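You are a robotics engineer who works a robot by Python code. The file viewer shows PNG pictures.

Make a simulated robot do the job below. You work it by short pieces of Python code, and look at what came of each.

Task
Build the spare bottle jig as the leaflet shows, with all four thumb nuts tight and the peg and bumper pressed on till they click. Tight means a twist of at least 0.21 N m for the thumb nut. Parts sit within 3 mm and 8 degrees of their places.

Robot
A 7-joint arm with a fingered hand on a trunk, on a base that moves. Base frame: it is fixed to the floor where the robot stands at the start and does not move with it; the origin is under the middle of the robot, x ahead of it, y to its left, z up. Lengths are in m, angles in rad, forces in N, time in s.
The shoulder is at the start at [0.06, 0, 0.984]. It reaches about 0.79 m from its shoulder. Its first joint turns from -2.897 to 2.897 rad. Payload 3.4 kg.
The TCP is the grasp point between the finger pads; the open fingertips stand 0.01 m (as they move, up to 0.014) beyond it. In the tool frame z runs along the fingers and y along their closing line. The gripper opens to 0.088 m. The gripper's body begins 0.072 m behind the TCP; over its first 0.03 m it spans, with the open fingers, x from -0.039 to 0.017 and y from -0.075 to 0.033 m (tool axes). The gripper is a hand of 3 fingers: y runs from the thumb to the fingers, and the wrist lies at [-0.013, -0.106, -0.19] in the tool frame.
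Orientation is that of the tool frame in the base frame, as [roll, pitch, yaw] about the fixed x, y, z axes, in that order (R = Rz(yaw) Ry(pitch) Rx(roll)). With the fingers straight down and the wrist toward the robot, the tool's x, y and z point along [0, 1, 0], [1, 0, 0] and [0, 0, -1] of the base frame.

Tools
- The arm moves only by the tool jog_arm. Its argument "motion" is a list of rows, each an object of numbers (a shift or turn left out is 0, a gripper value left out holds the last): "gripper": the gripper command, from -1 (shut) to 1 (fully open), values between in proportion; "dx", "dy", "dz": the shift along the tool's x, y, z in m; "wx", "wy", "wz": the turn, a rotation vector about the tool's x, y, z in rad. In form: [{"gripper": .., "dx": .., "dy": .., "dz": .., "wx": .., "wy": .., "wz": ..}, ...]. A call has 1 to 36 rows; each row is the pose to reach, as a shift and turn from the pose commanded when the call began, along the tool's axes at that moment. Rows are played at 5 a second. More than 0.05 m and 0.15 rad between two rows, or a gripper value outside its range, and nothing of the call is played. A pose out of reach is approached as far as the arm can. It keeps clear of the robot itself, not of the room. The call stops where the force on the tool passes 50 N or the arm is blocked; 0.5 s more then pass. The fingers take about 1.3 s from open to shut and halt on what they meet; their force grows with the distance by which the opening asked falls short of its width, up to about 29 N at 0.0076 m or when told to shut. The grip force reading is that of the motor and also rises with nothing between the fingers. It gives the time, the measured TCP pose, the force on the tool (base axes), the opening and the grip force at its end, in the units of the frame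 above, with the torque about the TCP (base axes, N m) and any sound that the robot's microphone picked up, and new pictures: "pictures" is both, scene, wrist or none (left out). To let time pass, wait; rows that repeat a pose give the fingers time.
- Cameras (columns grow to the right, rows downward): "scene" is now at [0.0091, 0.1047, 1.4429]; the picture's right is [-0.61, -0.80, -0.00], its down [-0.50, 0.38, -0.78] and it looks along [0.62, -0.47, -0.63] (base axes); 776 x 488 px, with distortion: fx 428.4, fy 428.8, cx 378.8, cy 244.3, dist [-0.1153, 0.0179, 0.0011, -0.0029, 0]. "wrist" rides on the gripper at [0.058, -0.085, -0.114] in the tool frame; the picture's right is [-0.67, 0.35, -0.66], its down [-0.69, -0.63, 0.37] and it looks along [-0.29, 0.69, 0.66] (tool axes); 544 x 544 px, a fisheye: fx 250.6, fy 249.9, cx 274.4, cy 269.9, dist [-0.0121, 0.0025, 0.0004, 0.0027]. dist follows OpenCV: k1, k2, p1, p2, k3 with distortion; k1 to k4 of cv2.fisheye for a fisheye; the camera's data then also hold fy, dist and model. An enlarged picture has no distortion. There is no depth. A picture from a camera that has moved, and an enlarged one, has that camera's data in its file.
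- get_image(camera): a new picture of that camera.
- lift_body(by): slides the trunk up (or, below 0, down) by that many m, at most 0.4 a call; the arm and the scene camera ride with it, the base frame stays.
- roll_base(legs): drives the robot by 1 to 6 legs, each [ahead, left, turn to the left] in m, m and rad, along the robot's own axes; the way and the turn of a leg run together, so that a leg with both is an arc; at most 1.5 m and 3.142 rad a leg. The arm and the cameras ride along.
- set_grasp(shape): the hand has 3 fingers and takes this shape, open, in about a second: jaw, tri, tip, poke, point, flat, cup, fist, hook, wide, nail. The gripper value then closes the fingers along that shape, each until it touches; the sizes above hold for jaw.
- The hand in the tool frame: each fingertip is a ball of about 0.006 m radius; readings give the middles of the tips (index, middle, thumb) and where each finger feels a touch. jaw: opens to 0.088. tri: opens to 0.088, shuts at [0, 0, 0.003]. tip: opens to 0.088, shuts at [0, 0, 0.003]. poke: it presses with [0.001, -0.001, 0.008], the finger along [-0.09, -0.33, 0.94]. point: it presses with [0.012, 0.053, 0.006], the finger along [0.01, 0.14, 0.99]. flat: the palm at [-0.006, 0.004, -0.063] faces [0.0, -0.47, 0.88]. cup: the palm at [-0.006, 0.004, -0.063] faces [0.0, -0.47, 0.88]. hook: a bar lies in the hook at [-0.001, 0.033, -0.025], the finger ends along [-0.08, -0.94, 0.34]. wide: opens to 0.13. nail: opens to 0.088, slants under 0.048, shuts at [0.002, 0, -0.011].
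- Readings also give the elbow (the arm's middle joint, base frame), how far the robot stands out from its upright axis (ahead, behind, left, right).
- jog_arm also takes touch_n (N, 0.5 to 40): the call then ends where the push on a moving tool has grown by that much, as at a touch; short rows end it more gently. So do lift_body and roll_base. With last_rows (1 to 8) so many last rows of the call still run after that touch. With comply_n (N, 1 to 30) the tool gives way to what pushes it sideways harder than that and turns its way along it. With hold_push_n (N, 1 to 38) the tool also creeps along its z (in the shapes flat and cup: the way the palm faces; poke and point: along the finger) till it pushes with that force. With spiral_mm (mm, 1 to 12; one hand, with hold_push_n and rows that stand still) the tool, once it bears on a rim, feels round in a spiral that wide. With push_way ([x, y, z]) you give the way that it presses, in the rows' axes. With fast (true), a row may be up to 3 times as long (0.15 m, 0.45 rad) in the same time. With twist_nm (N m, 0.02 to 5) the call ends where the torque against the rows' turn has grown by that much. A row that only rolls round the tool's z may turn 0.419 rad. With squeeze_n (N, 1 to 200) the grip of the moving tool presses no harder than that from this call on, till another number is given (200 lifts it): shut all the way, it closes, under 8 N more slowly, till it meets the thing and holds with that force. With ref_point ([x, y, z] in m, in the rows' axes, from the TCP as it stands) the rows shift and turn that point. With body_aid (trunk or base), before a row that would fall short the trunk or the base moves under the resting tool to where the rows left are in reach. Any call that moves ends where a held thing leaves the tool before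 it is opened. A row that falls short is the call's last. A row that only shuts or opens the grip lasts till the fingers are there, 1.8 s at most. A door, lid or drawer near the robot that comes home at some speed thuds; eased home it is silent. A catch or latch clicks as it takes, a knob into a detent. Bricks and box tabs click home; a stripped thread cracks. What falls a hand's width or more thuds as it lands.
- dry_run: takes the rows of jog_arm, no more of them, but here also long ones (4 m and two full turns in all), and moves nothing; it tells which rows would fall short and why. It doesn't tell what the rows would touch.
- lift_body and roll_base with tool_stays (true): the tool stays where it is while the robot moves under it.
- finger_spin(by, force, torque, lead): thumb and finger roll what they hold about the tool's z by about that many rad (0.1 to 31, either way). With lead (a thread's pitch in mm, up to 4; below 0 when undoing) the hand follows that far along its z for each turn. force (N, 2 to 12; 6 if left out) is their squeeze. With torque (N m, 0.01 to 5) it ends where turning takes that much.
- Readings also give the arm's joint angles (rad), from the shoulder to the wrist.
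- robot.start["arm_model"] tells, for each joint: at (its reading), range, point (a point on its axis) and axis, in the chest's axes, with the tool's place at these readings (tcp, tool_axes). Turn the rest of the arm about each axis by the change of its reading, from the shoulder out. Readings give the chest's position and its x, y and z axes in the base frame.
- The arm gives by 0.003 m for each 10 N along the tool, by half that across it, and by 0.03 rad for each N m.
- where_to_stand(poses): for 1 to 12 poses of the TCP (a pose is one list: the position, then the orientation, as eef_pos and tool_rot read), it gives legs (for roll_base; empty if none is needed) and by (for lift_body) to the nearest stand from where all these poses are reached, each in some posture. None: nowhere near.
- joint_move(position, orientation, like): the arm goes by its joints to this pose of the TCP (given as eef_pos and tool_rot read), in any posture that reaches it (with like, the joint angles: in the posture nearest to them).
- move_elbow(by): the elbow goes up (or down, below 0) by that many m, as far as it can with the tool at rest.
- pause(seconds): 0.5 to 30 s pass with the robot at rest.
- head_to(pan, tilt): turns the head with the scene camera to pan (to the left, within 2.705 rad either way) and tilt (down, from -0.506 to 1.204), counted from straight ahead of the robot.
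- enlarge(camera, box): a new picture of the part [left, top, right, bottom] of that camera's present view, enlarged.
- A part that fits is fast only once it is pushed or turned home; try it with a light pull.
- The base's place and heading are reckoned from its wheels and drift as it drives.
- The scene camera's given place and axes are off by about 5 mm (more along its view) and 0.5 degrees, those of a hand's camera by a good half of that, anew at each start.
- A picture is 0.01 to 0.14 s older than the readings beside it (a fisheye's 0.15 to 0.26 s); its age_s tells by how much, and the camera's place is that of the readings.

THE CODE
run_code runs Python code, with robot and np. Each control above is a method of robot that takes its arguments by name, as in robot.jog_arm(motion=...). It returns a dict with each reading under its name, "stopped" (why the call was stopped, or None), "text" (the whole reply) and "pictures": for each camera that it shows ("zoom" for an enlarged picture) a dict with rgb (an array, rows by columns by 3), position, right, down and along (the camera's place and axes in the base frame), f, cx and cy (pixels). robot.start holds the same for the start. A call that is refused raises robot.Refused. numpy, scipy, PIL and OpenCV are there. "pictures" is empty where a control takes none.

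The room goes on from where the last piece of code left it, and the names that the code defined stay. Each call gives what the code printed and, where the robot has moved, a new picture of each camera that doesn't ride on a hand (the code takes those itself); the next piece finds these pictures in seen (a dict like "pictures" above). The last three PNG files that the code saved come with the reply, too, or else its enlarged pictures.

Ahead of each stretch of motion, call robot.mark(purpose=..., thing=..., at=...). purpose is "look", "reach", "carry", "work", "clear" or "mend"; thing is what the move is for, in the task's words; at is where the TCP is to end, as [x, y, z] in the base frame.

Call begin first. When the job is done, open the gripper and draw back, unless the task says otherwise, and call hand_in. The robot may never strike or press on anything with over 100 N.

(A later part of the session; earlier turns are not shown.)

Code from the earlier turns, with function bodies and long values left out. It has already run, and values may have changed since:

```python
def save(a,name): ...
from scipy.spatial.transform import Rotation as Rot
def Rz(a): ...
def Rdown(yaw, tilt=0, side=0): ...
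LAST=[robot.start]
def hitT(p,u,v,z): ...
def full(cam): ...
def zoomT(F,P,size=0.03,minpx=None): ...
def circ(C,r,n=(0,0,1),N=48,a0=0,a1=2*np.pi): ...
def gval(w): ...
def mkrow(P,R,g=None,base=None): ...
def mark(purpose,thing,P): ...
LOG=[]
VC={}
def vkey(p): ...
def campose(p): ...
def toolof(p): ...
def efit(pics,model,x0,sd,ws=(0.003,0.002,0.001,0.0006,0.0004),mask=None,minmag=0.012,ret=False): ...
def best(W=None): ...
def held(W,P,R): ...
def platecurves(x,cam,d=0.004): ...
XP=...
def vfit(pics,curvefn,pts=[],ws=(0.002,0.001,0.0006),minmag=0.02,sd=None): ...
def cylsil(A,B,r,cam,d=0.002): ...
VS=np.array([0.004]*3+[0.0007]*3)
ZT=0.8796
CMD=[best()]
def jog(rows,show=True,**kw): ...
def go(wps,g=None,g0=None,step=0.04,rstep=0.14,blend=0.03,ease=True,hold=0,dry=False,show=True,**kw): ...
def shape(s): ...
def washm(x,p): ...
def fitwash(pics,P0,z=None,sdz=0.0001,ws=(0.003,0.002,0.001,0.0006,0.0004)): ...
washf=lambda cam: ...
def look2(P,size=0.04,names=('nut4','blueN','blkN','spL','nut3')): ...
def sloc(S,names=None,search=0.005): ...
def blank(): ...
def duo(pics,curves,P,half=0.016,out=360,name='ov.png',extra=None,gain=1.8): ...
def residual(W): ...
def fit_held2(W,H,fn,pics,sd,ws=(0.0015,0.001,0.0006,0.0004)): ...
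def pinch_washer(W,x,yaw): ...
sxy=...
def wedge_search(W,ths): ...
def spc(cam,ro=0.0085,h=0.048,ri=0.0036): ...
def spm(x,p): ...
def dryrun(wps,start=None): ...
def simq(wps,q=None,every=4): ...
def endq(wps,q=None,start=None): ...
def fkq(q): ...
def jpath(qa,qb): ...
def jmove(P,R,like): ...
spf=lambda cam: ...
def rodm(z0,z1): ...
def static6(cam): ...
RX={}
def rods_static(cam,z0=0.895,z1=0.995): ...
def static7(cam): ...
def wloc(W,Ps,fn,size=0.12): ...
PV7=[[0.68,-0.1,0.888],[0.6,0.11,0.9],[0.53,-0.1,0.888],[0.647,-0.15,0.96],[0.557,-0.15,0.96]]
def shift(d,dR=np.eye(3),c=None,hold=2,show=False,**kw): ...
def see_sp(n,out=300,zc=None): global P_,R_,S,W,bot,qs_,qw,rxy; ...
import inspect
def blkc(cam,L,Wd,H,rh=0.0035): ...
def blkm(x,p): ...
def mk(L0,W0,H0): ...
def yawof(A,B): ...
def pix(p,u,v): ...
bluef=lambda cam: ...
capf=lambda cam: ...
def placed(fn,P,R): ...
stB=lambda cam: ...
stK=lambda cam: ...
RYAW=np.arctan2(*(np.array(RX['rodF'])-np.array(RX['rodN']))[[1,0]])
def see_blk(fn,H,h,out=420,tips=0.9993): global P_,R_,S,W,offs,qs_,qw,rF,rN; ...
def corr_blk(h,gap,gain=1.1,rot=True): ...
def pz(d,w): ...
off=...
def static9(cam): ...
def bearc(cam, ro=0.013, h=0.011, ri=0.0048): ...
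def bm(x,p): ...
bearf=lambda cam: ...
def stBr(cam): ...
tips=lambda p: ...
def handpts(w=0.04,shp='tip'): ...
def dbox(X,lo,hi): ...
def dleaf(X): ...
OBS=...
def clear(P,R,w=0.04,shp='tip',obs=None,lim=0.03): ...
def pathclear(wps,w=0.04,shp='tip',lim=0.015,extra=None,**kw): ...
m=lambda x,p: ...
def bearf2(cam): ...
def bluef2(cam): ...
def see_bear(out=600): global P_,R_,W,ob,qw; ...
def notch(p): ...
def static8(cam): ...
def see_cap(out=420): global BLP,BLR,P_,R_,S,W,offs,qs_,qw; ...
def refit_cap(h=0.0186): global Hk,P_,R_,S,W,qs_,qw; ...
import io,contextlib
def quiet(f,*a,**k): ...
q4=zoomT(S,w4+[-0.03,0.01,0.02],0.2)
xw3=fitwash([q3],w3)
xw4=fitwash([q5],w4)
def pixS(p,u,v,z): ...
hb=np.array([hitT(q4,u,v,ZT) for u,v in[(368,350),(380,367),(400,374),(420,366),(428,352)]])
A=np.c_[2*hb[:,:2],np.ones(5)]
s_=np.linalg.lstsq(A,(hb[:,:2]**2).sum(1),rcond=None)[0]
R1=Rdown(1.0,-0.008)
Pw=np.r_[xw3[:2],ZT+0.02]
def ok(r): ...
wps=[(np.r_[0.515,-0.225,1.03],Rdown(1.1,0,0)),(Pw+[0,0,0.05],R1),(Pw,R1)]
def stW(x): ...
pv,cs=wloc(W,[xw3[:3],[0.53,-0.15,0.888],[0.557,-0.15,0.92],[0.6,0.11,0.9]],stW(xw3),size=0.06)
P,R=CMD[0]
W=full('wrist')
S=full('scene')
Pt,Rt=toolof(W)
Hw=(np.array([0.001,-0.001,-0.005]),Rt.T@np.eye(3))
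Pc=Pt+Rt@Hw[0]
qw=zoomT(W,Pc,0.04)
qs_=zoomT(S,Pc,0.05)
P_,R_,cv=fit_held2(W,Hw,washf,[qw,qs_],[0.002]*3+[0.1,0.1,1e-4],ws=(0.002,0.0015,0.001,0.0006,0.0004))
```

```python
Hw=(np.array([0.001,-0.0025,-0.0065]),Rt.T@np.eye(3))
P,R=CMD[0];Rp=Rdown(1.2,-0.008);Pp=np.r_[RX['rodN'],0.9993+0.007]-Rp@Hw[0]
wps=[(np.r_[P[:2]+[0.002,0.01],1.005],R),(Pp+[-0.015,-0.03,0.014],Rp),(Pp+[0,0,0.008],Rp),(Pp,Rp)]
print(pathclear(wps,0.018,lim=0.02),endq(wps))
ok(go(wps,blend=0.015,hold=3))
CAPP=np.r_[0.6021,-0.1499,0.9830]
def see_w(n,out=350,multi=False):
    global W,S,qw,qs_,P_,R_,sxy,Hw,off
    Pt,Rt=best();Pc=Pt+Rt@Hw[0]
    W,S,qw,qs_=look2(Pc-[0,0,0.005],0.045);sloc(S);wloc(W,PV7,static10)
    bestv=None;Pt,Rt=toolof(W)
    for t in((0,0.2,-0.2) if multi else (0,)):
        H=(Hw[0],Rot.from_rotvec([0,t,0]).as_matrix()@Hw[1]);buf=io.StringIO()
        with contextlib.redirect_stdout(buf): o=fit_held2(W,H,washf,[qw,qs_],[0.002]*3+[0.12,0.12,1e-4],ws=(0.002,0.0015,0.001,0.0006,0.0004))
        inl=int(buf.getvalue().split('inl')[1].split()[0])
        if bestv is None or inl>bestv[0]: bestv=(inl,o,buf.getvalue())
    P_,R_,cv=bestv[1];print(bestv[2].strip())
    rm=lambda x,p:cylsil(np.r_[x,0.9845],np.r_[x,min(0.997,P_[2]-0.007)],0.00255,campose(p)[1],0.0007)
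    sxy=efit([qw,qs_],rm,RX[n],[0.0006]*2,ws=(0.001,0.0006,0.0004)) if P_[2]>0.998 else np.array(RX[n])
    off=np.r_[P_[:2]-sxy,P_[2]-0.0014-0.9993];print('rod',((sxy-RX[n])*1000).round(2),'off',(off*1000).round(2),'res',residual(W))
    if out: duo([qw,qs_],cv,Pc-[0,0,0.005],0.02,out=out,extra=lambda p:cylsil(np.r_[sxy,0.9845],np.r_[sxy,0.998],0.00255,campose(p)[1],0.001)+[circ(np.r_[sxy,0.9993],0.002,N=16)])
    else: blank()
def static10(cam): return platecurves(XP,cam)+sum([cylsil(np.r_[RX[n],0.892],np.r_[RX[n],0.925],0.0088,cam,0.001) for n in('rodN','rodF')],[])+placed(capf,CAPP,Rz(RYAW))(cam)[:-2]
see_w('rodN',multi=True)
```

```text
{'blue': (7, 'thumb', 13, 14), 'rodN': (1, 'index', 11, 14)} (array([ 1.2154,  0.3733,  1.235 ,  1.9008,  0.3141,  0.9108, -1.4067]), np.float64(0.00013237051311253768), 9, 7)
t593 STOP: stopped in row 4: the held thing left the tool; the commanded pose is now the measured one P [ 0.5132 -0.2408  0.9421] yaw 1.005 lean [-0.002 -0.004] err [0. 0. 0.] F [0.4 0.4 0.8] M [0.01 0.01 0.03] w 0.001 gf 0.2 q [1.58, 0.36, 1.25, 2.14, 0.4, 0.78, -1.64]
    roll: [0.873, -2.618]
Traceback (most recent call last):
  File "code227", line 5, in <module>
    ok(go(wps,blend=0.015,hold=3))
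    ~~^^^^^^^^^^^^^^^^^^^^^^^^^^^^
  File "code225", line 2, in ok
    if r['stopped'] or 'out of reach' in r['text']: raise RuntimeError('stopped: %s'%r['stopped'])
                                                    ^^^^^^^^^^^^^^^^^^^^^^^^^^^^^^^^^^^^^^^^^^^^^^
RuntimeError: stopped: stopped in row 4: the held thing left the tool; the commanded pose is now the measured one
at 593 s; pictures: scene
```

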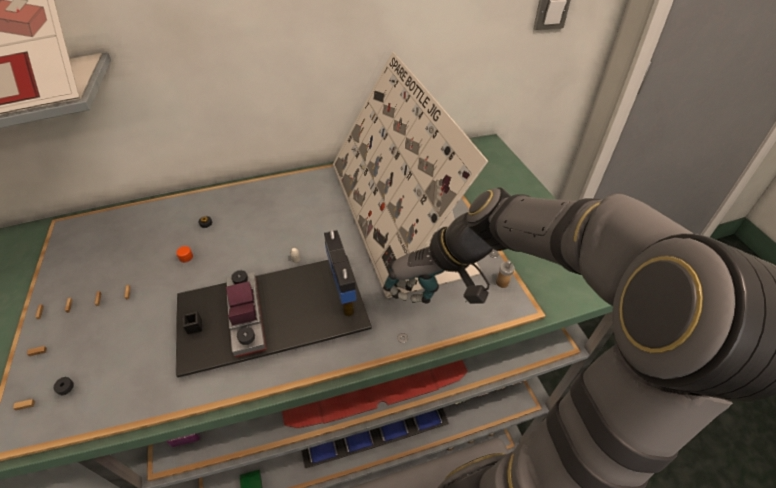

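```python
print(LAST[0]['text'][-500:])
W=full('wrist');S=full('scene');sloc(S)
w3=hitT(S,403,338,ZT+0.0015);q3=zoomT(S,w3,0.06);xw3=fitwash([q3],w3);print(xw3)
pv,cs=wloc(W,[xw3[:3],[0.53,-0.15,0.888],[0.557,-0.15,0.92],[0.6,0.11,0.9]],stW(xw3),size=0.06)
duo([pv[0],q3],lambda p:stW(xw3)(campose(p)[1]),xw3[:3],0.035,out=350)
for l in LOG:
    if l[1].get('hold_push_n')==3 and l[1].get('squeeze_n')==5: print(l[2]['time_s'],l[2]['text'].split('grip_width')[1][:330].replace('\n',' '))
```

```text
01, 0.782, -1.642]
elbow: [0.1266, -0.3435, 1.2936]
joints allow a turn about the tool's z of: [0.873, -2.618]
trunk travel left (down, up): [-0.527, 0.063]
robot x, y, heading: [0.0594, -0.2219, -0.229]
stands out: [0.437, 0.263, 0.274, 0.278]
chest position: [0.0609, -0.2215, 1.0522]
chest axes: [[0.9735, -0.2285, 0.0003], [0.2285, 0.9735, -0.0001], [-0.0003, 0.0001, 1.0]]
head pan, tilt: [-0.302, 0.798]
stopped in row 4: the held thing left the tool; the commanded pose is now the measured one
  view [ 0.3 -0.7  1.   0.  -0.1 -0. ] res 0.05
   used ['nut3', 'studN', 'studF']
  efit n 74 inl 72 sd [0.1  0.09 0.1  0.01 0.01 0.01]
[ 0.4853 -0.2234  0.8812  0.009   0.0032  0.0016]
  efit n 320 inl 248 sd [0.45 0.64 0.58 0.17 0.14 0.18]
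  view corr [ 3.2  0.1  2.1 -0.1 -0.8  0.1] was [0. 0. 0. 0. 0. 0.]
113.4 : 0.011 gripper_force: 5.2 shape: nail fingertips: [[0.0033, 0.0101, -0.0108], [-0.0077, -0.003, -0.0457], [0.0018, -0.0158, -0.0109]] touch: [[0.0006, 0.006, -0.0051], -, [-0.0009, -0.0097, -0.0047]] joint angles: [-0.258, 1.073, -0.054, 0.878, 0.024, 0.545, 0.042] elbow: [0.5335, 0.1416, 1.1456] joints allow a turn about the t
133.8 : 0.0124 gripper_force: 4.7 shape: nail fingertips: [[0.0032, 0.0103, -0.0096], [-0.0069, -0.0033, -0.0475], [0.0023, -0.0155, -0.0112]] touch: [[0.0032, 0.0075, -0.0052], -, [-0.0014, -0.012, -0.0053]] joint angles: [0.098, 1.068, -0.037, 0.883, 0.127, 0.557, -0.152] elbow: [0.5218, 0.0613, 1.1511] joints allow a turn about the
591.0 : 0.0135 gripper_force: 4.9 shape: nail fingertips: [[0.0016, 0.0111, -0.0111], [-0.0063, -0.0028, -0.0467], [0.0021, -0.0137, -0.0117]] touch: [[0.0008, 0.0065, -0.0061], -, [0.0011, -0.0109, -0.0053]] joint angles: [1.4, 0.567, 1.051, 2.183, 0.272, 0.581, -1.667] elbow: [0.1392, -0.3897, 1.2656] joints allow a turn about the t
at 593 s; pictures: ov.png
```

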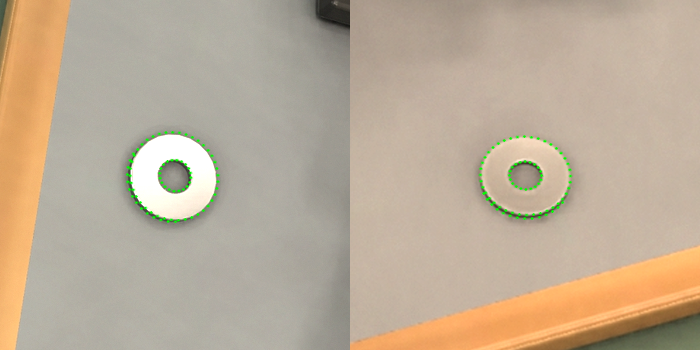

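```python
R1=Rdown(1.1,0);Pw=np.r_[xw3[:2],ZT+0.008]-R1@[0.0013,-0.0003,0]
mark('mend','washer',np.r_[xw3[:2],ZT])
print(clear(Pw,R1,0.03),endq([(Pw,R1)]))
ok(go([(Pw+[0,0,0.02],R1),(Pw,R1)],g=gval(0.029),blend=0.01,hold=4))
W=full('wrist');S=full('scene');sloc(S)
pv,cs=wloc(W,[xw3[:3],[0.53,-0.15,0.888],[0.557,-0.15,0.92],[0.6,0.11,0.9]],stW(xw3),size=0.06)
Pt,Rt=toolof(W);print(Rt.T@(xw3[:3]-Pt),Rt[:,2],residual(W),best()[0]-Pt,LAST[0]['fingertips'])
qs_=zoomT(S,xw3[:3]+[0,0,0.01],0.08)
duo([pv[0],qs_],lambda p:stW(xw3)(campose(p)[1]),xw3[:3]+[0,0,0.005],0.03,out=350,extra=tips)
```

```text
{'plate': (24, 'index'), 'mat': (-1, 'index')} (array([ 1.5293,  0.482 ,  1.1873,  2.2737,  0.3353,  0.6459, -1.7588]), np.float64(2.6434072707262507e-05), 9, 3)
t595 P [ 0.4863 -0.2227  0.8867] yaw 1.097 lean [-0.002 -0.003] err [-0.1  0.7 -1.3] F [0.7 0.2 0.1] M [-0.01  0.03  0.05] w 0.0279 gf 0.1 q [1.52, 0.48, 1.18, 2.27, 0.33, 0.64, -1.75]
    mean force: [0.12, -0.04, -0.65] | roll: [0.698, -2.793]
  view [ 0.  -1.2  0.8 -0.1 -0.   0. ] res 0.08
   used ['nut3', 'studN', 'studF']
  efit n 200 inl 153 sd [0.5  0.63 0.59 0.13 0.14 0.2 ]
  view corr [-0.7  1.1 -0.5  0.2 -0.   0.1] was [0. 0. 0. 0. 0. 0.]
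[ 0.0001 -0.0007  0.0066] [-0.0002 -0.0044 -1.    ] [-0.0009  0.0008  0.0006] [ 0.0008 -0.0003 -0.0015] [[0.0012, 0.0199, -0.0092], [-0.0072, -0.0027, -0.04], [0.0015, -0.0214, -0.0104]]
at 595 s; pictures: scene, ov.png
```

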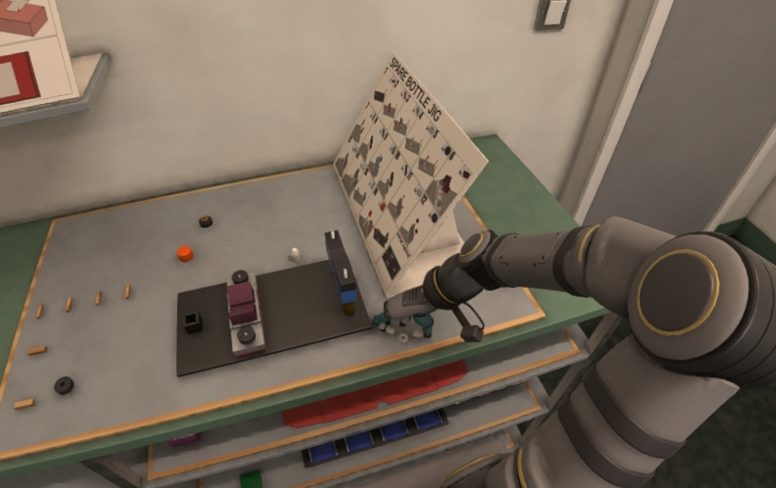

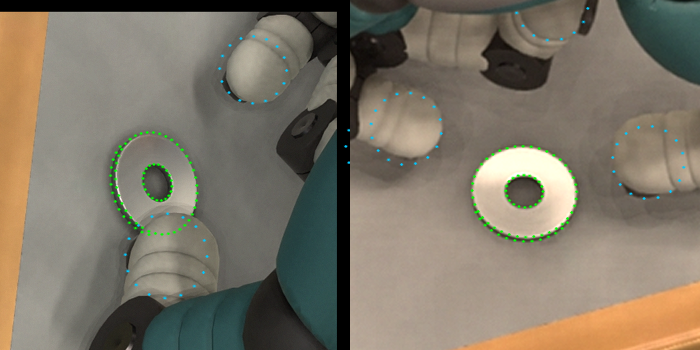

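```python
P,R=CMD[0];R2=R@Rot.from_rotvec([-0.015,0,0]).as_matrix();d=Rt@[-0.0009,0,0]*[1,1,0]
r=go([(P+d+[0,0,-0.006],R2),(P+d+[0,0,-0.018],R2)],step=0.002,blend=0.001,ease=False,touch_n=3.5)
assert 'touch: [' in r['text']
r=jog([dict(),dict(),dict(gripper=-1.0)]+[dict()]*5,squeeze_n=5,hold_push_n=4);print(r['fingertips'])
W=full('wrist');S=full('scene');sloc(S);wloc(W,[[0.53,-0.15,0.888],[0.557,-0.15,0.92],[0.6,0.11,0.9]],static8,size=0.08)
qw=zoomT(W,xw3[:3],0.04);qs_=zoomT(S,xw3[:3],0.05)
duo([qw,qs_],None,xw3[:3],0.02,out=450)
```

```text
t597 STOP: stopped in row 10: the force on the tool changed by as much as was asked; the commanded po P [ 0.4881 -0.2239  0.8753] yaw 1.098 lean [0.004 0.011] err [0. 0. 0.] F [-0.8 -0.7  0.9] M [-0.01  0.01 -0.02] w 0.0296 gf 0.0 q [1.48, 0.54, 1.13, 2.27, 0.3, 0.6, -1.77]
    touch: [-, -, [0.0005, -0.0208, -0.0045]] | roll: [0.698, -2.793]
t600 P [ 0.4882 -0.2243  0.8751] yaw 1.096 lean [0.004 0.011] err [0. 0. 0.] F [ 1.6 -0.7  3. ] M [ 0.01  0.02 -0.02] w 0.0118 gf 4.7 q [1.48, 0.55, 1.12, 2.27, 0.3, 0.6, -1.77]
    mean force: [0.01, -0.55, 3.45] | touch: [[0.0049, 0.0074, -0.0048], -, [0.0014, -0.0112, -0.0043]] | roll: [0.698, -2.793]
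[[0.003, 0.0099, -0.0114], [-0.0066, -0.0028, -0.0432], [0.0017, -0.0155, -0.0123]]
  view [ 0.2 -1.2  0.6 -0.1  0.   0.1] res 0.06
   used ['nut3', 'studN', 'studF']
  efit n 154 inl 100 sd [0.52 0.65 0.81 0.22 0.16 0.23]
  view corr [-0.3 -0.8 -0.8 -0.2 -0.2  0.1] was [0. 0. 0. 0. 0. 0.]
at 600 s; pictures: scene, ov.png
```

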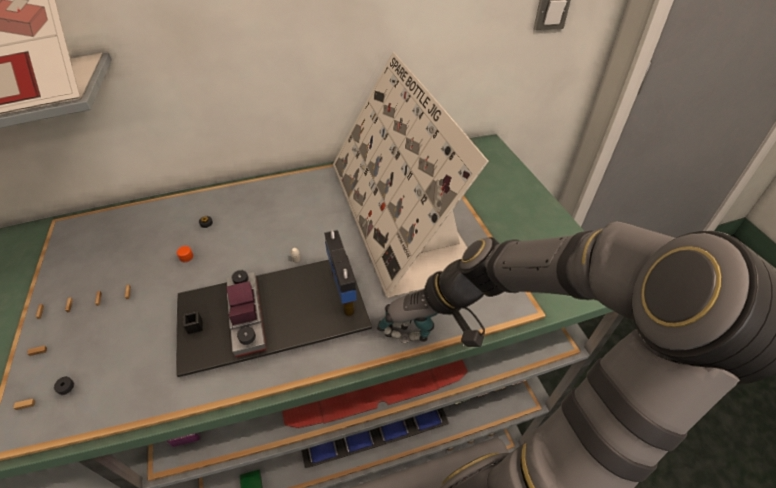

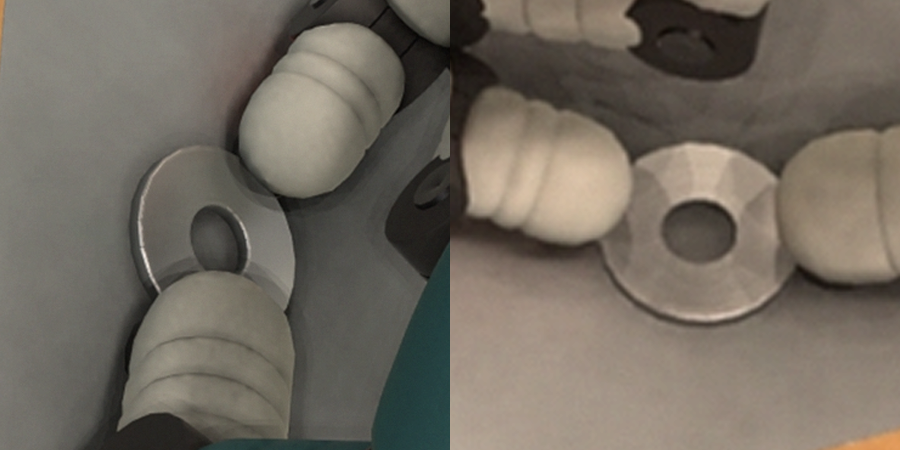

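```python
P,R=CMD[0]
mark('carry','washer',np.r_[RX['rodN'],0.985])
r=ok(jog([mkrow(P+[0,0,z],R,base=CMD[0]) for z in(0.003,0.008,0.016,0.024)]));print(r['fingertips'])
Hw=(np.array([0.0015,-0.002,-0.005]),R.T@np.eye(3))
P,R=CMD[0];Rp=Rdown(1.2,0.012);Pp=np.r_[RX['rodN'],0.9993+0.007]-Rp@Hw[0]
wps=[(np.r_[P[:2]+[0.02,0.01],1.0],R),(Pp+[-0.015,-0.025,0.014],Rp),(Pp+[0,0,0.008],Rp),(Pp,Rp)]
ok(go(wps,step=0.022,blend=0.015,hold=3))
CAPP=np.r_[0.6021,-0.1499,0.9830]
def see_w(n,out=350,multi=False):
    global W,S,qw,qs_,P_,R_,sxy,Hw,off
    Pt,Rt=best();Pc=Pt+Rt@Hw[0]
    W,S,qw,qs_=look2(Pc-[0,0,0.005],0.045);sloc(S);wloc(W,PV7,static10)
    bestv=None;Pt,Rt=toolof(W)
    for t in((0,0.2,-0.2) if multi else (0,)):
        H=(Hw[0],Rot.from_rotvec([0,t,0]).as_matrix()@Hw[1]);buf=io.StringIO()
        with contextlib.redirect_stdout(buf): o=fit_held2(W,H,washf,[qw,qs_],[0.002]*3+[0.12,0.12,1e-4],ws=(0.002,0.0015,0.001,0.0006,0.0004))
        inl=int(buf.getvalue().split('inl')[1].split()[0])
        if bestv is None or inl>bestv[0]: bestv=(inl,o,buf.getvalue())
    P_,R_,cv=bestv[1];print(bestv[2].strip())
    rm=lambda x,p:cylsil(np.r_[x,0.9845],np.r_[x,min(0.997,P_[2]-0.007)],0.00255,campose(p)[1],0.0007)
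    sxy=efit([qw,qs_],rm,RX[n],[0.0006]*2,ws=(0.001,0.0006,0.0004)) if P_[2]>0.998 else np.array(RX[n])
    off=np.r_[P_[:2]-sxy,P_[2]-0.0014-0.9993];print('rod',((sxy-RX[n])*1000).round(2),'off',(off*1000).round(2),'res',residual(W))
    if out: duo([qw,qs_],cv,Pc-[0,0,0.005],0.02,out=out,extra=lambda p:cylsil(np.r_[sxy,0.9845],np.r_[sxy,0.998],0.00255,campose(p)[1],0.001)+[circ(np.r_[sxy,0.9993],0.002,N=16)])
    else: blank()
def static10(cam): return platecurves(XP,cam)+sum([cylsil(np.r_[RX[n],0.892],np.r_[RX[n],0.925],0.0088,cam,0.001) for n in('rodN','rodF')],[])+placed(capf,CAPP,Rz(RYAW))(cam)[:-2]
see_w('rodN',multi=True)
```

```text
t601 P [ 0.4875 -0.2234  0.8972] yaw 1.098 lean [0.004 0.012] err [-0.4  1.1 -1.5] F [-1.2  0.1  0.8] M [-0.03 -0.03  0.01] w 0.0105 gf 5.0 q [1.56, 0.47, 1.22, 2.26, 0.35, 0.67, -1.76]
    touch: [[0.0032, 0.0058, -0.0054], -, [0.002, -0.0115, -0.0048]] | roll: [0.698, -2.793]
[[0.003, 0.0098, -0.0103], [-0.0069, -0.0032, -0.0467], [0.0018, -0.0139, -0.0106]]
t604 P [ 0.5581 -0.1486  1.0027] yaw 1.203 lean [0.011 0.01 ] err [-0.5 -0.2  0.2] F [ 0.5 -0.5 -0.5] M [-0.02 -0.    0.03] w 0.0098 gf 3.1 q [1.24, 0.38, 1.25, 1.91, 0.33, 0.9, -1.43]
    mean force: [0.47, 0.18, -0.17] | touch: [[0.0008, 0.0059, -0.0055], -, [0.0008, -0.0107, -0.0059]] | roll: [4.363, -2.269]
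  view [ 0.4 -1.4  0.4 -0.1 -0.   0. ] res 0.05
   used ['nut3', 'studN', 'studF']
  efit n 736 inl 592 sd [0.3  0.39 0.38 0.11 0.09 0.11]
  view corr [ 2.2  2.9 -0.   0.7  0.3 -1.2] was [0. 0. 0. 0. 0. 0.]
efit n 145 inl 125 sd [ 0.18  0.08  0.2  19.87 13.76  0.1 ]
part [ 0.5537 -0.1491  1.0064] axis [-0.0293 -0.0112  0.9995] in tool [ 0.0036 -0.0024 -0.0052]
  efit n 58 inl 52 sd [0.17 0.09]
rod [0.55 0.19] off [-3.78  0.19  5.71] res [-0.001   0.0001 -0.    ]
at 604 s; pictures: scene, ov.png
```

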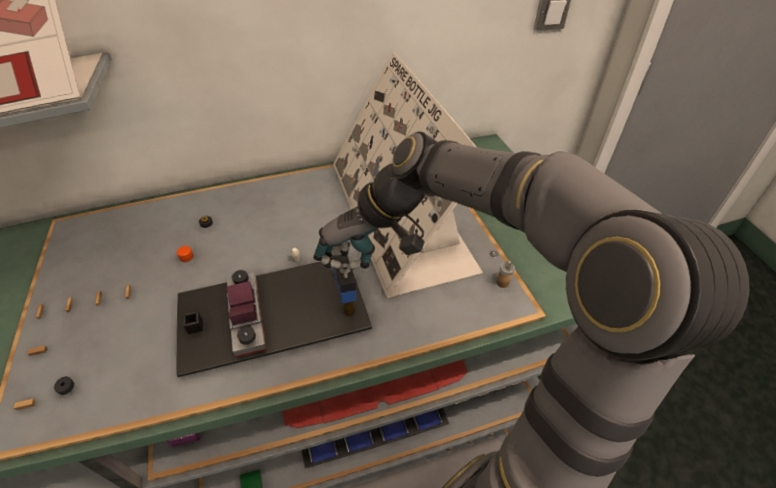

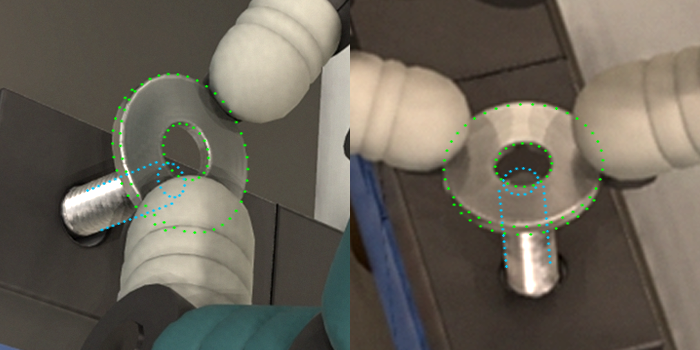

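```python
def static11(cam): return static10(cam)+placed(bluef2,np.array([0.6010,-0.1493,0.9636]),Rz(RYAW+0.003))(cam)
q=zoomT(S,CAPP-[0.03,0,0.01],0.1);duo([q],lambda p:static11(campose(p)[1])+cylsil(np.r_[RX['rodN'],0.9845],np.r_[RX['rodN'],0.998],0.00255,campose(p)[1],0.001),CAPP-[0.04,0,0.01],0.04,out=600,gain=2.5)
```

```text
at 604 s; pictures: ov.png
```

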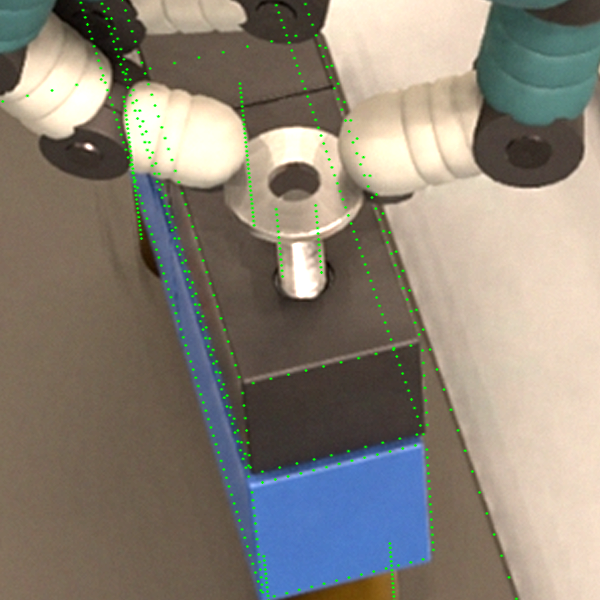

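```python
src=inspect.getsource(see_w).replace('0.00255','0.003');exec(src)
Hw=held(W,P_,R_)
shift(np.r_[(np.array(RX['rodN'])+[0,-0.0002]-P_[:2])*0.95,0.0018-off[2]],hold=3)
see_w('rodN')
```

```text
view [ 0.1 -1.2  0.6 -0.1 -0.   0. ] res 0.08
   used ['nut3', 'studN', 'studF']
  efit n 711 inl 565 sd [0.3  0.39 0.4  0.11 0.09 0.11]
  view corr [ 0.5  0.8  0.9 -0.3 -0.1 -0.3] was [0. 0. 0. 0. 0. 0.]
efit n 145 inl 130 sd [ 0.17  0.08  0.19 19.76 13.26  0.1 ]
part [ 0.5565 -0.1498  1.0024] axis [-0.0419 -0.0065  0.9991] in tool [ 0.0035 -0.0022 -0.0048]
  efit n 56 inl 54 sd [0.15 0.08]
rod [-0.26 -0.03] off [-0.18 -0.28  1.66] res [-0.0013 -0.0003  0.0006]
at 605 s; pictures: scene, ov.png
```

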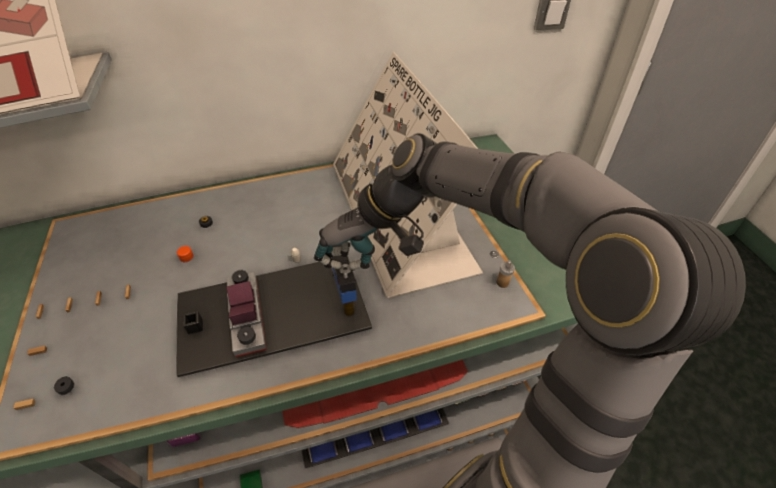

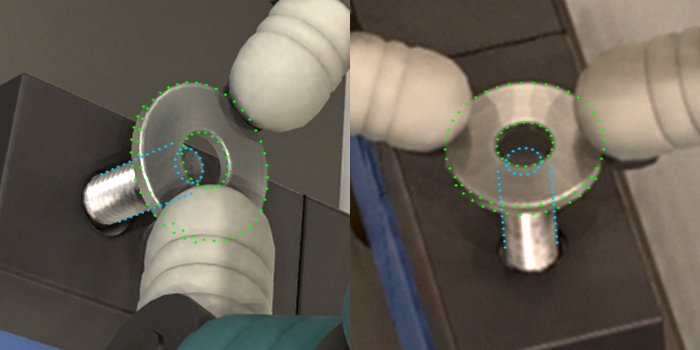

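```python
Hw=held(W,P_,R_)
P,R=CMD[0];d=np.array([0.0001,0.0002,0])
r=go([(P+d+[0,0,-0.001],R),(P+d+[0,0,-0.0145],R)],step=0.0015,blend=0.0002,ease=False,touch_n=2.5)
see_w('rodN')
```

```text
t607 P [ 0.5615 -0.1485  0.984 ] yaw 1.202 lean [0.01  0.009] err [-0.5 -0.4  0.6] F [0.9 0.7 0.1] M [0.01 0.   0.02] w 0.0101 gf 2.6 q [1.2, 0.43, 1.21, 1.93, 0.3, 0.85, -1.44]
    touch: [[0.0014, 0.0059, -0.0046], -, [0.0021, -0.0119, -0.0051]] | roll: [4.363, -2.443]
  view [ 0.2 -1.4  0.4 -0.1 -0.   0. ] res 0.08
   used ['nut3', 'studN', 'studF']
  efit n 667 inl 473 sd [0.33 0.4  0.4  0.11 0.09 0.13]
  view corr [ 0.2  0.5  0.1 -0.1  1.3 -0.4] was [0. 0. 0. 0. 0. 0.]
efit n 143 inl 127 sd [ 0.17  0.08  0.19 18.09 14.18  0.1 ]
part [ 0.5562 -0.15    0.9897] axis [ 0.0214 -0.0366  0.9991] in tool [ 0.0038 -0.0024 -0.0052]
rod [0. 0.] off [ -0.71  -0.49 -11.04] res [-0.0012 -0.0005  0.0018]
at 607 s; pictures: scene, ov.png
```

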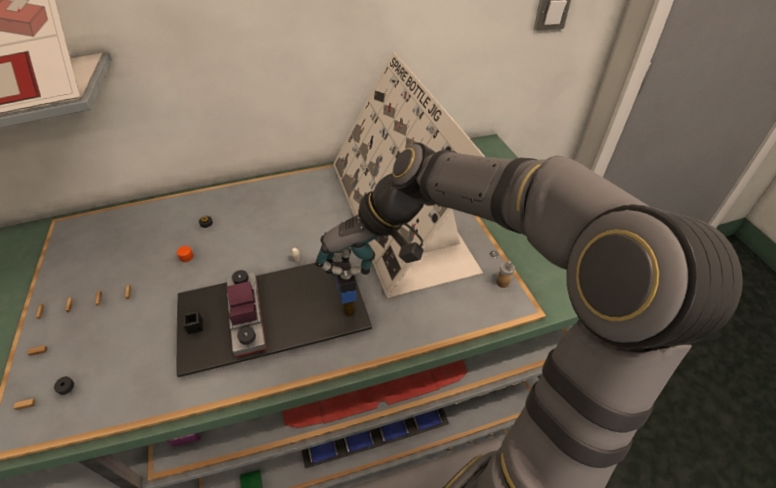

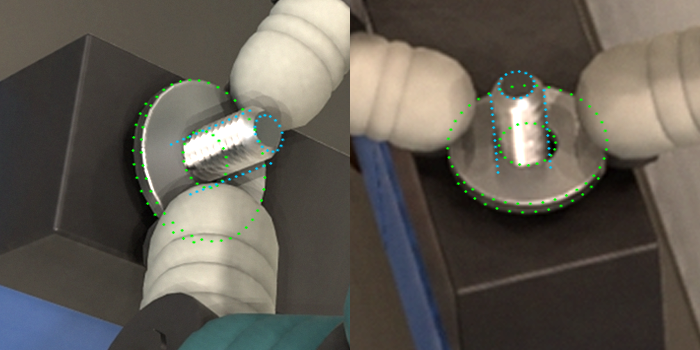

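```python
OBS['strut']=lambda X:np.maximum(dbox(X,[0.654,-0.405,0.87],[0.90,-0.23,1.14]),( (X[:,1]+0.403)*-0.985+(X[:,2]-0.88)*0.17))*(dleafside(X)<0)+1.0*(dleafside(X)>=0)
def dleafside(X):
    u=np.array([-0.149,0.258]);u=u/np.linalg.norm(u);return (X[:,1:]-[-0.221,0.885])@[u[1],-u[0]]
P,R=CMD[0];R4=Rdown(0,0.012);Pw=np.r_[xw4[:2],ZT+0.010]-R4@[0.0017,-0.0005,0]
wps=[(P+[0,0,0.035],R),(np.r_[0.50,-0.24,1.02],Rdown(1.0,0,0)),(np.r_[0.495,-0.40,1.0],Rdown(0.45,0,0)),(np.r_[0.56,-0.465,0.99],Rdown(0.1,0,0)),(Pw+[0,0,0.07],R4),(Pw,R4)]
print(pathclear(wps,0.03,lim=0.05));q=simq(wps,every=3);print(clear(Pw-[0,0,0.012],R4,0.03,lim=0.05),fkq(q)[2][3]);blank()
```

```text
{'blue': (6, 'thumb', 0, 36), 'rodN': (7, 'index', 2, 36), 'leaf': (23, 'body', 15, 36), 'spin': (10, 'thumb', 35, 36), 'mat': (0, 'thumb', 35, 36), 'strut': (47, 'index', 35, 36)}
  [ 0.561 -0.15   1.01 ] [ 1.25  0.37  1.26  1.88  0.33  0.94 -1.42] 0.0
  [ 0.517 -0.215  1.019] [ 2.03  0.13  1.72  2.04  0.59  1.06 -1.64] 0.0001
  [ 0.498 -0.294  1.013] [ 2.25  0.23  1.75  2.07  0.48  1.   -1.57] 0.0
  [ 0.496 -0.377  1.003] [ 2.06  0.25  1.37  2.    0.47  0.92 -1.5 ] 0.0002
  [ 0.534 -0.439  0.994] [ 1.72  0.39  1.06  1.84  0.28  0.75 -1.17] 0.0001
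  [ 0.597 -0.461  0.968] [ 1.36  0.53  0.81  1.68  0.09  0.57 -0.81] 0.0001
  [ 0.611 -0.459  0.89 ] [ 1.25  0.7   0.71  1.7   0.02  0.37 -0.79] 0.0
{'mat': (-12, 'thumb'), 'spin': (4, 'body'), 'strut': (45, 'index')} [ 0.2524 -0.3695  1.2354]
at 607 s; pictures: n.png
```

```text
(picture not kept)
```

```python
P,R=CMD[0]
r=jog([mkrow(P-[0,0,0.002],R,base=CMD[0]),mkrow(P-[0,0,0.003],R,base=CMD[0]),mkrow(P-[0,0,0.003],R,g=gval(0.029),base=CMD[0]),mkrow(P-[0,0,0.003],R,base=CMD[0])])
mark('reach','second washer',np.r_[xw4[:2],ZT])
P,R=CMD[0]
wps=[(P+[0,0,0.04],R),(np.r_[0.503,-0.24,1.02],Rdown(1.05,0,0)),(np.r_[0.495,-0.40,1.0],Rdown(0.5,0,0)),(np.r_[0.56,-0.467,0.99],Rdown(0.1,0,0)),(Pw+[0,0,0.07],R4),(Pw+[0,0,0.008],R4)]
ok(go(wps,blend=0.02,hold=4))
W=full('wrist');S=full('scene');save(W['rgb'],'w.png')
q=zoomT(S,np.r_[RX['rodN'],0.985],0.05);duo([q],None,np.r_[RX['rodN'],0.985],0.025,out=300)
```

```text
t609 P [ 0.5608 -0.1486  0.9801] yaw 1.202 lean [0.01  0.009] err [-0.7 -0.  -0.3] F [-0.4  0.1  0.5] M [-0.01 -0.01  0.01] w 0.0293 gf 0.0 q [1.19, 0.44, 1.2, 1.93, 0.3, 0.84, -1.44]
    mean force: [0.06, -0.13, -0.1] | roll: [4.363, -2.443]
t613 P [ 0.6075 -0.4636  0.8977] yaw 0.003 lean [ 0.011 -0.004] err [-2.8 -4.5 -0.9] F [-0.   0.1  0.4] M [ 0.   -0.01 -0.01] w 0.0293 gf 0.1 q [1.25, 0.68, 0.7, 1.7, 0.06, 0.39, -0.82]
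    mean force: [-0.01, 0.17, 0.01] | roll: [2.793, -1.396]
at 613 s; pictures: scene, w.png, ov.png
```

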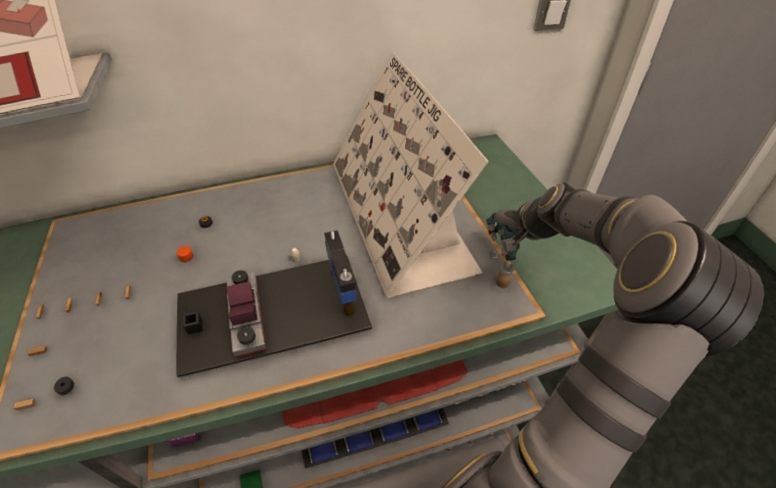

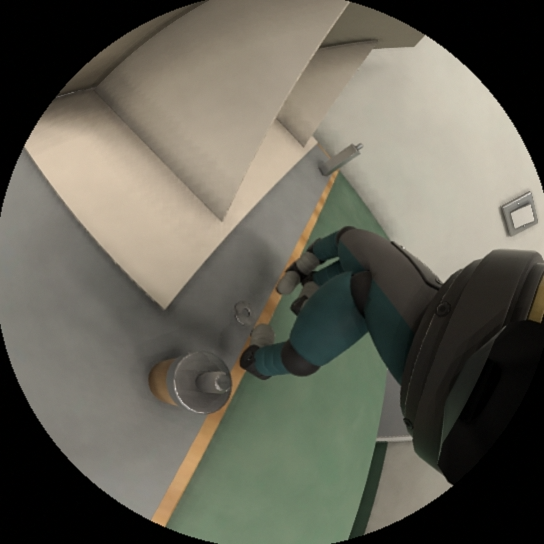

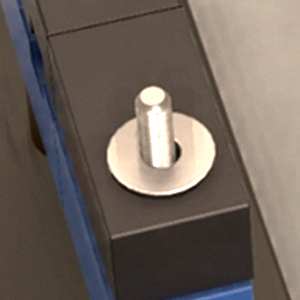

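```python
sloc(S);VC[vkey(W)]=np.zeros(6)
pp=hitT(W,326,172,ZT);print('post',pp)
qw=zoomT(W,xw4[:3],0.04);x=fitwash([qw],xw4[:3]);print('washer by wrist',x[:3],'by scene',xw4[:3])
qp=zoomT(W,pp+[0,0,0.04],0.12);qsp=zoomT(W,np.r_[s_[:2],0.915],0.07);qss=zoomT(S,np.r_[s_[:2],0.915],0.07)
duo([qp],None,pp+[0,0,0.04],0.06,out=500,name='a.png')
duo([qsp,qss],None,np.r_[s_[:2],0.915],0.035,out=500,name='b.png')
print('struts',[hitT(W,u,v,ZT+0.002).round(3) for u,v in[(223,221),(306,147),(316,143),(167,309)]])
duo([qw],lambda p:washm(x,p),xw4[:3],0.025,out=300,name='c.png')
```

```text
view [ 0.2 -1.4  0.6 -0.1  0.   0. ] res 0.04
   used ['nut3', 'studN', 'studF']
post [ 0.9157 -0.4574  0.8796]
  efit n 74 inl 73 sd [0.11 0.1  0.1  0.01 0.01 0.01]
washer by wrist [ 0.6087 -0.4577  0.8812] by scene [ 0.61   -0.4575  0.8812]
struts [array([ 0.656, -0.403,  0.882]), array([ 0.916, -0.404,  0.882]), array([ 0.977, -0.41 ,  0.882]), array([ 0.573, -0.414,  0.882])]
at 613 s; pictures: a.png, b.png, c.png
```

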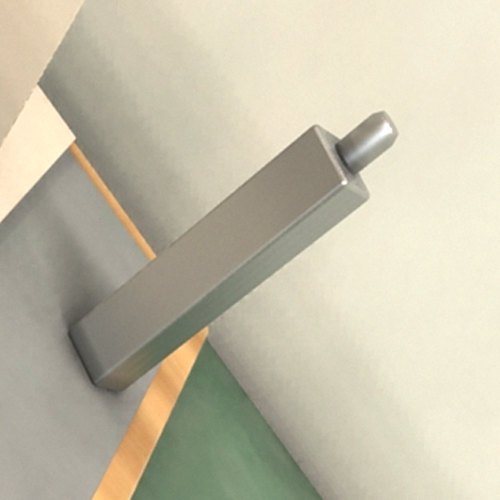

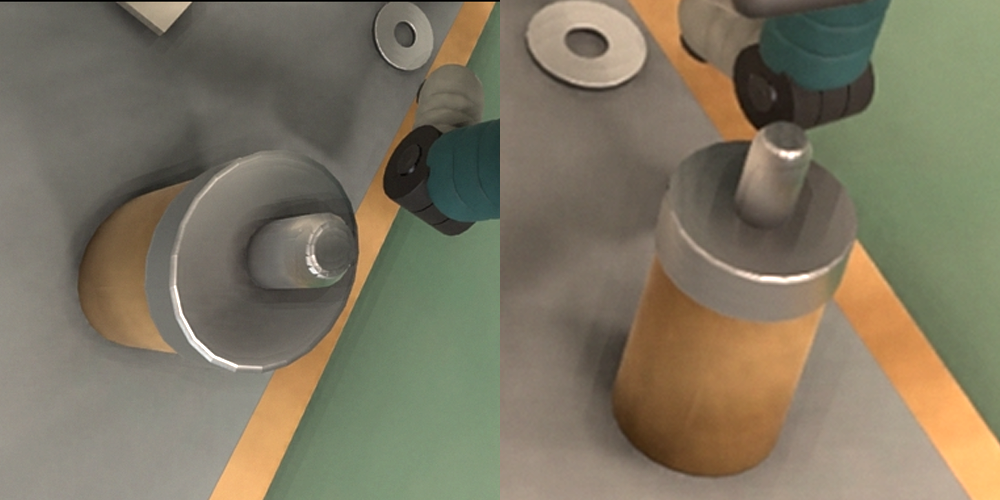

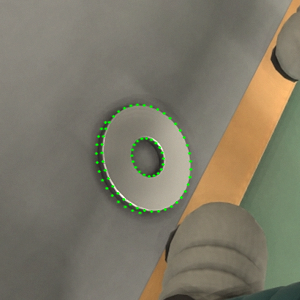

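```python
def spinm(x,p):
    a,b,zt,rc,hc,rs,hs,rh=x;cam=campose(p)[1];az=np.arctan2(cam[1]-b,cam[0]-a)
    return [circ([a,b,zt],rc,N=40,a0=az-2.5,a1=az+2.5),circ([a,b,zt-hc],rc,N=20,a0=az-1.1,a1=az+1.2),circ([a,b,ZT],rh,N=16,a0=az-1.1,a1=az+1.2),circ([a,b,zt+hs],rs-0.001,N=16)]+cylsil([a,b,zt+0.002],[a,b,zt+hs-0.002],rs,cam,0.001)+cylsil([a,b,ZT+0.002],[a,b,ZT+0.02],rh,cam,0.001)+cylsil([a,b,zt-hc+0.001],[a,b,zt-0.001],rc,cam,0.001)
xs=efit([qss],spinm,[0.5412,-0.4395,0.9235,0.0135,0.008,0.004,0.014,0.012],[0.002,0.002,0.002,0.001,0.001,0.0005,0.002,0.001],ws=(0.002,0.001,0.0006,0.0004));print(xs)
st4=lambda cam:placed(washf,xw4[:3],np.eye(3))(cam)+spinm(xs,qsp)
vfit([qw,qsp],st4,ws=(0.002,0.001,0.0006),sd=VS*0.35)
xs=efit([qss,qsp],spinm,xs,[0.001,0.001,0.001,0.001,0.001,0.0005,0.001,0.001],ws=(0.001,0.0006,0.0004));print(xs)
duo([qsp,qss],lambda p:spinm(xs,p),np.r_[s_[:2],0.915],0.035,out=400,name='b.png')
x=fitwash([qw],xw4[:3]);Pt,Rt=toolof(W);print(x[:3],Rt.T@(x[:3]-Pt),Rt[:,2],residual(W),LAST[0]['fingertips'])
POSTV=dict(W=W,q=qp)
```

```text
efit n 162 inl 149 sd [0.15 0.13 0.28 0.08 0.26 0.08 0.31 0.08]
[ 0.5409 -0.439   0.9247  0.0128  0.0095  0.0039  0.0149  0.012 ]
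  efit n 300 inl 255 sd [0.82 0.81 1.15 0.13 0.12 0.12]
  view corr [ 2.9  1.  -0.5  0.3 -0.5  0. ] was [0. 0. 0. 0. 0. 0.]
  efit n 325 inl 302 sd [0.07 0.07 0.18 0.05 0.21 0.05 0.24 0.05]
[ 0.5409 -0.4389  0.9248  0.0127  0.0099  0.004   0.0151  0.0119]
  efit n 74 inl 73 sd [0.11 0.09 0.1  0.01 0.01 0.01]
[ 0.61   -0.4576  0.8812] [0.0048 0.0018 0.0169] [ 0.0135  0.0001 -0.9999] [-0.0022 -0.0025  0.0006] [[0.0011, 0.021, -0.0099], [-0.0065, -0.0033, -0.0403], [0.0006, -0.0212, -0.0123]]
at 613 s; pictures: b.png
```

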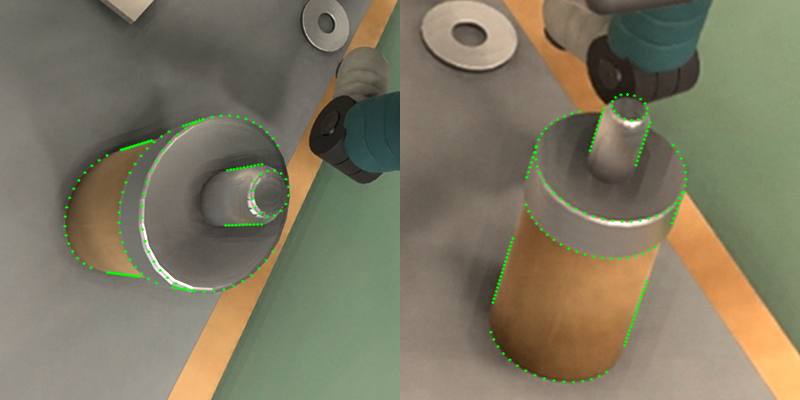

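```python
P,R=CMD[0];d=Rt@(Rt.T@(x[:3]-Pt)-[0.0015,-0.0005,0])*[1,1,0]+0.5*residual(W)*[1,1,0]+[0,0,-0.011]
ok(go([(P+d,R)],step=0.004,hold=3))
def see_w4():
    global W,S,qw,qsp,Pt,Rt,x
    W=full('wrist');VC[vkey(W)]=np.zeros(6);qw=zoomT(W,xw4[:3],0.04);qsp=zoomT(W,np.r_[s_[:2],0.915],0.07)
    vfit([qw,qsp],st4,ws=(0.002,0.001,0.0006),sd=VS*0.35)
    x=fitwash([qw],xw4[:3]);Pt,Rt=toolof(W);print(x[:3],Rt.T@(x[:3]-Pt),Rt[:,2],residual(W),LAST[0]['fingertips'])
    duo([qw],lambda p:washm(x,p),xw4[:3],0.025,out=400,name='c.png',extra=tips)
see_w4()
```

```text
t614 P [ 0.6108 -0.4595  0.8866] yaw 0.003 lean [ 0.011 -0.004] err [-0.7 -1.7 -0.6] F [ 0.2  0.1 -0.3] M [ 0.01 -0.02 -0.01] w 0.0293 gf 0.0 q [1.23, 0.7, 0.69, 1.7, 0.05, 0.36, -0.82]
    mean force: [-0.04, 0.01, -0.04] | roll: [2.793, -1.396]
  efit n 282 inl 227 sd [0.9  0.8  1.21 0.12 0.12 0.12]
  view corr [ 3.3 -3.6  1.4 -0.9 -1.  -0.3] was [0. 0. 0. 0. 0. 0.]
  efit n 65 inl 64 sd [0.12 0.1  0.1  0.01 0.01 0.01]
[ 0.6099 -0.4577  0.8812] [ 0.0005 -0.001   0.0063] [ 0.0127  0.0021 -0.9999] [-0.0006  0.0001  0.0012] [[0.0011, 0.021, -0.0099], [-0.0065, -0.0033, -0.0403], [0.0006, -0.0212, -0.0123]]
at 614 s; pictures: scene, c.png
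```

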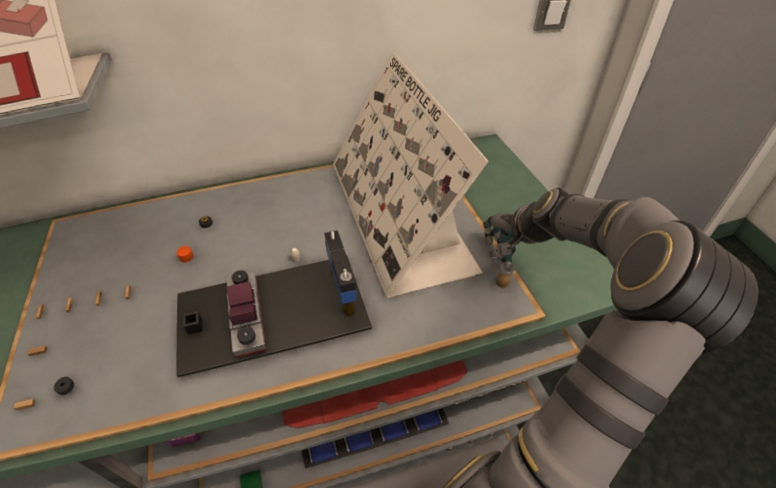

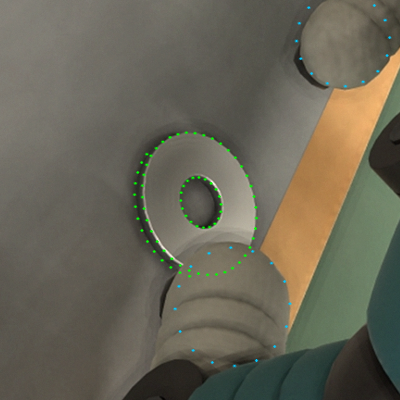

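```python
P,R=CMD[0];d=np.array([-0.0005,-0.0002,0])
r=go([(P+d+[0,0,-0.006],R),(P+d+[0,0,-0.017],R)],step=0.002,blend=0.001,ease=False,touch_n=3.5)
assert 'touch: [' in r['text']
see_w4()
```

```text
t617 STOP: stopped in row 9: the force on the tool changed by as much as was asked; the commanded pos P [ 0.6105 -0.4575  0.8744] yaw 0.003 lean [ 0.012 -0.002] err [0. 0. 0.] F [ 0.1 -0.7  1.3] M [ 0.06 -0.02 -0.02] w 0.0294 gf 0.0 q [1.23, 0.73, 0.68, 1.71, 0.04, 0.33, -0.83]
    touch: [[0.0036, 0.0184, -0.0051], -, -] | roll: [2.793, -1.396]
  efit n 297 inl 231 sd [0.89 0.83 1.2  0.11 0.12 0.12]
  view corr [ 2.4  0.6  0.2 -0.  -0.6 -0.6] was [0. 0. 0. 0. 0. 0.]
  efit n 72 inl 71 sd [0.12 0.1  0.1  0.01 0.01 0.01]
[ 0.6097 -0.4576  0.8812] [-0.0009 -0.0009 -0.0062] [ 0.013   0.0015 -0.9999] [0.0003 0.001  0.0017] [[0.0005, 0.0208, -0.0112], [-0.0065, -0.0033, -0.0403], [0.0006, -0.0212, -0.0123]]
at 617 s; pictures: scene, c.png
```

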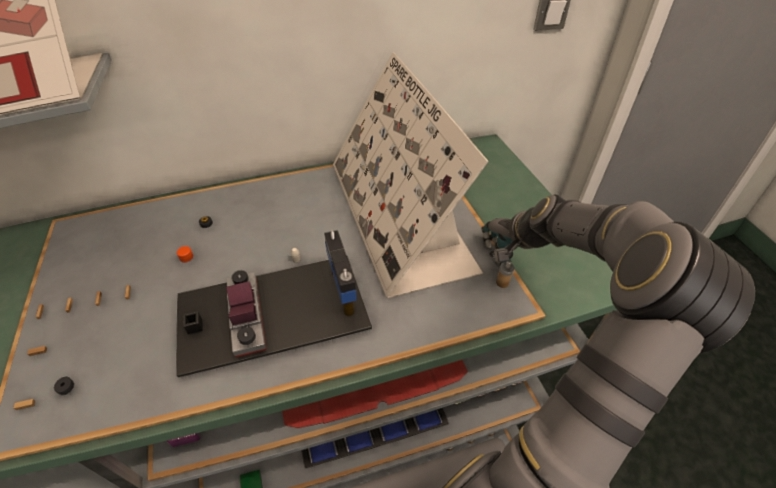

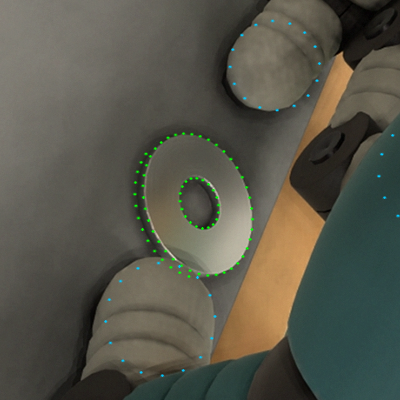

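```python
r=jog([dict(dz=-0.0008),dict(dx=-0.0012,dz=-0.0008),dict(dx=-0.0022,dz=-0.0006),dict(dx=-0.0022,dz=0.0)],show=False)
r=jog([dict(),dict(),dict(gripper=-1.0)]+[dict()]*5,squeeze_n=5,hold_push_n=4);print(r['fingertips'])
see_w4()
```

```text
t620 P [ 0.6123 -0.462   0.875 ] yaw 0.003 lean [ 0.012 -0.004] err [0. 0. 0.] F [ 1.3 -0.1  2.6] M [0.04 0.01 0.  ] w 0.013 gf 4.4 q [1.23, 0.74, 0.68, 1.7, 0.04, 0.34, -0.83]
    mean force: [1.16, -0.42, 3.17] | touch: [[0.0035, 0.0073, -0.0049], -, [0.0023, -0.0103, -0.006]] | roll: [2.793, -1.396]
[[0.0022, 0.0105, -0.0106], [-0.0073, -0.002, -0.0478], [0.0013, -0.014, -0.0123]]
  efit n 284 inl 211 sd [0.91 0.85 1.2  0.11 0.11 0.12]
  view corr [ 0.3  2.7 -1.1  0.8  0.3 -0.3] was [0. 0. 0. 0. 0. 0.]
  efit n 67 inl 63 sd [0.13 0.11 0.1  0.01 0.01 0.01]
[ 0.6096 -0.4576  0.8812] [ 0.0021 -0.0014 -0.0059] [ 0.0136 -0.0033 -0.9999] [-0.001   0.0019  0.0013] [[0.0022, 0.0105, -0.0106], [-0.0073, -0.002, -0.0478], [0.0013, -0.014, -0.0123]]
at 621 s; pictures: scene, c.png
```

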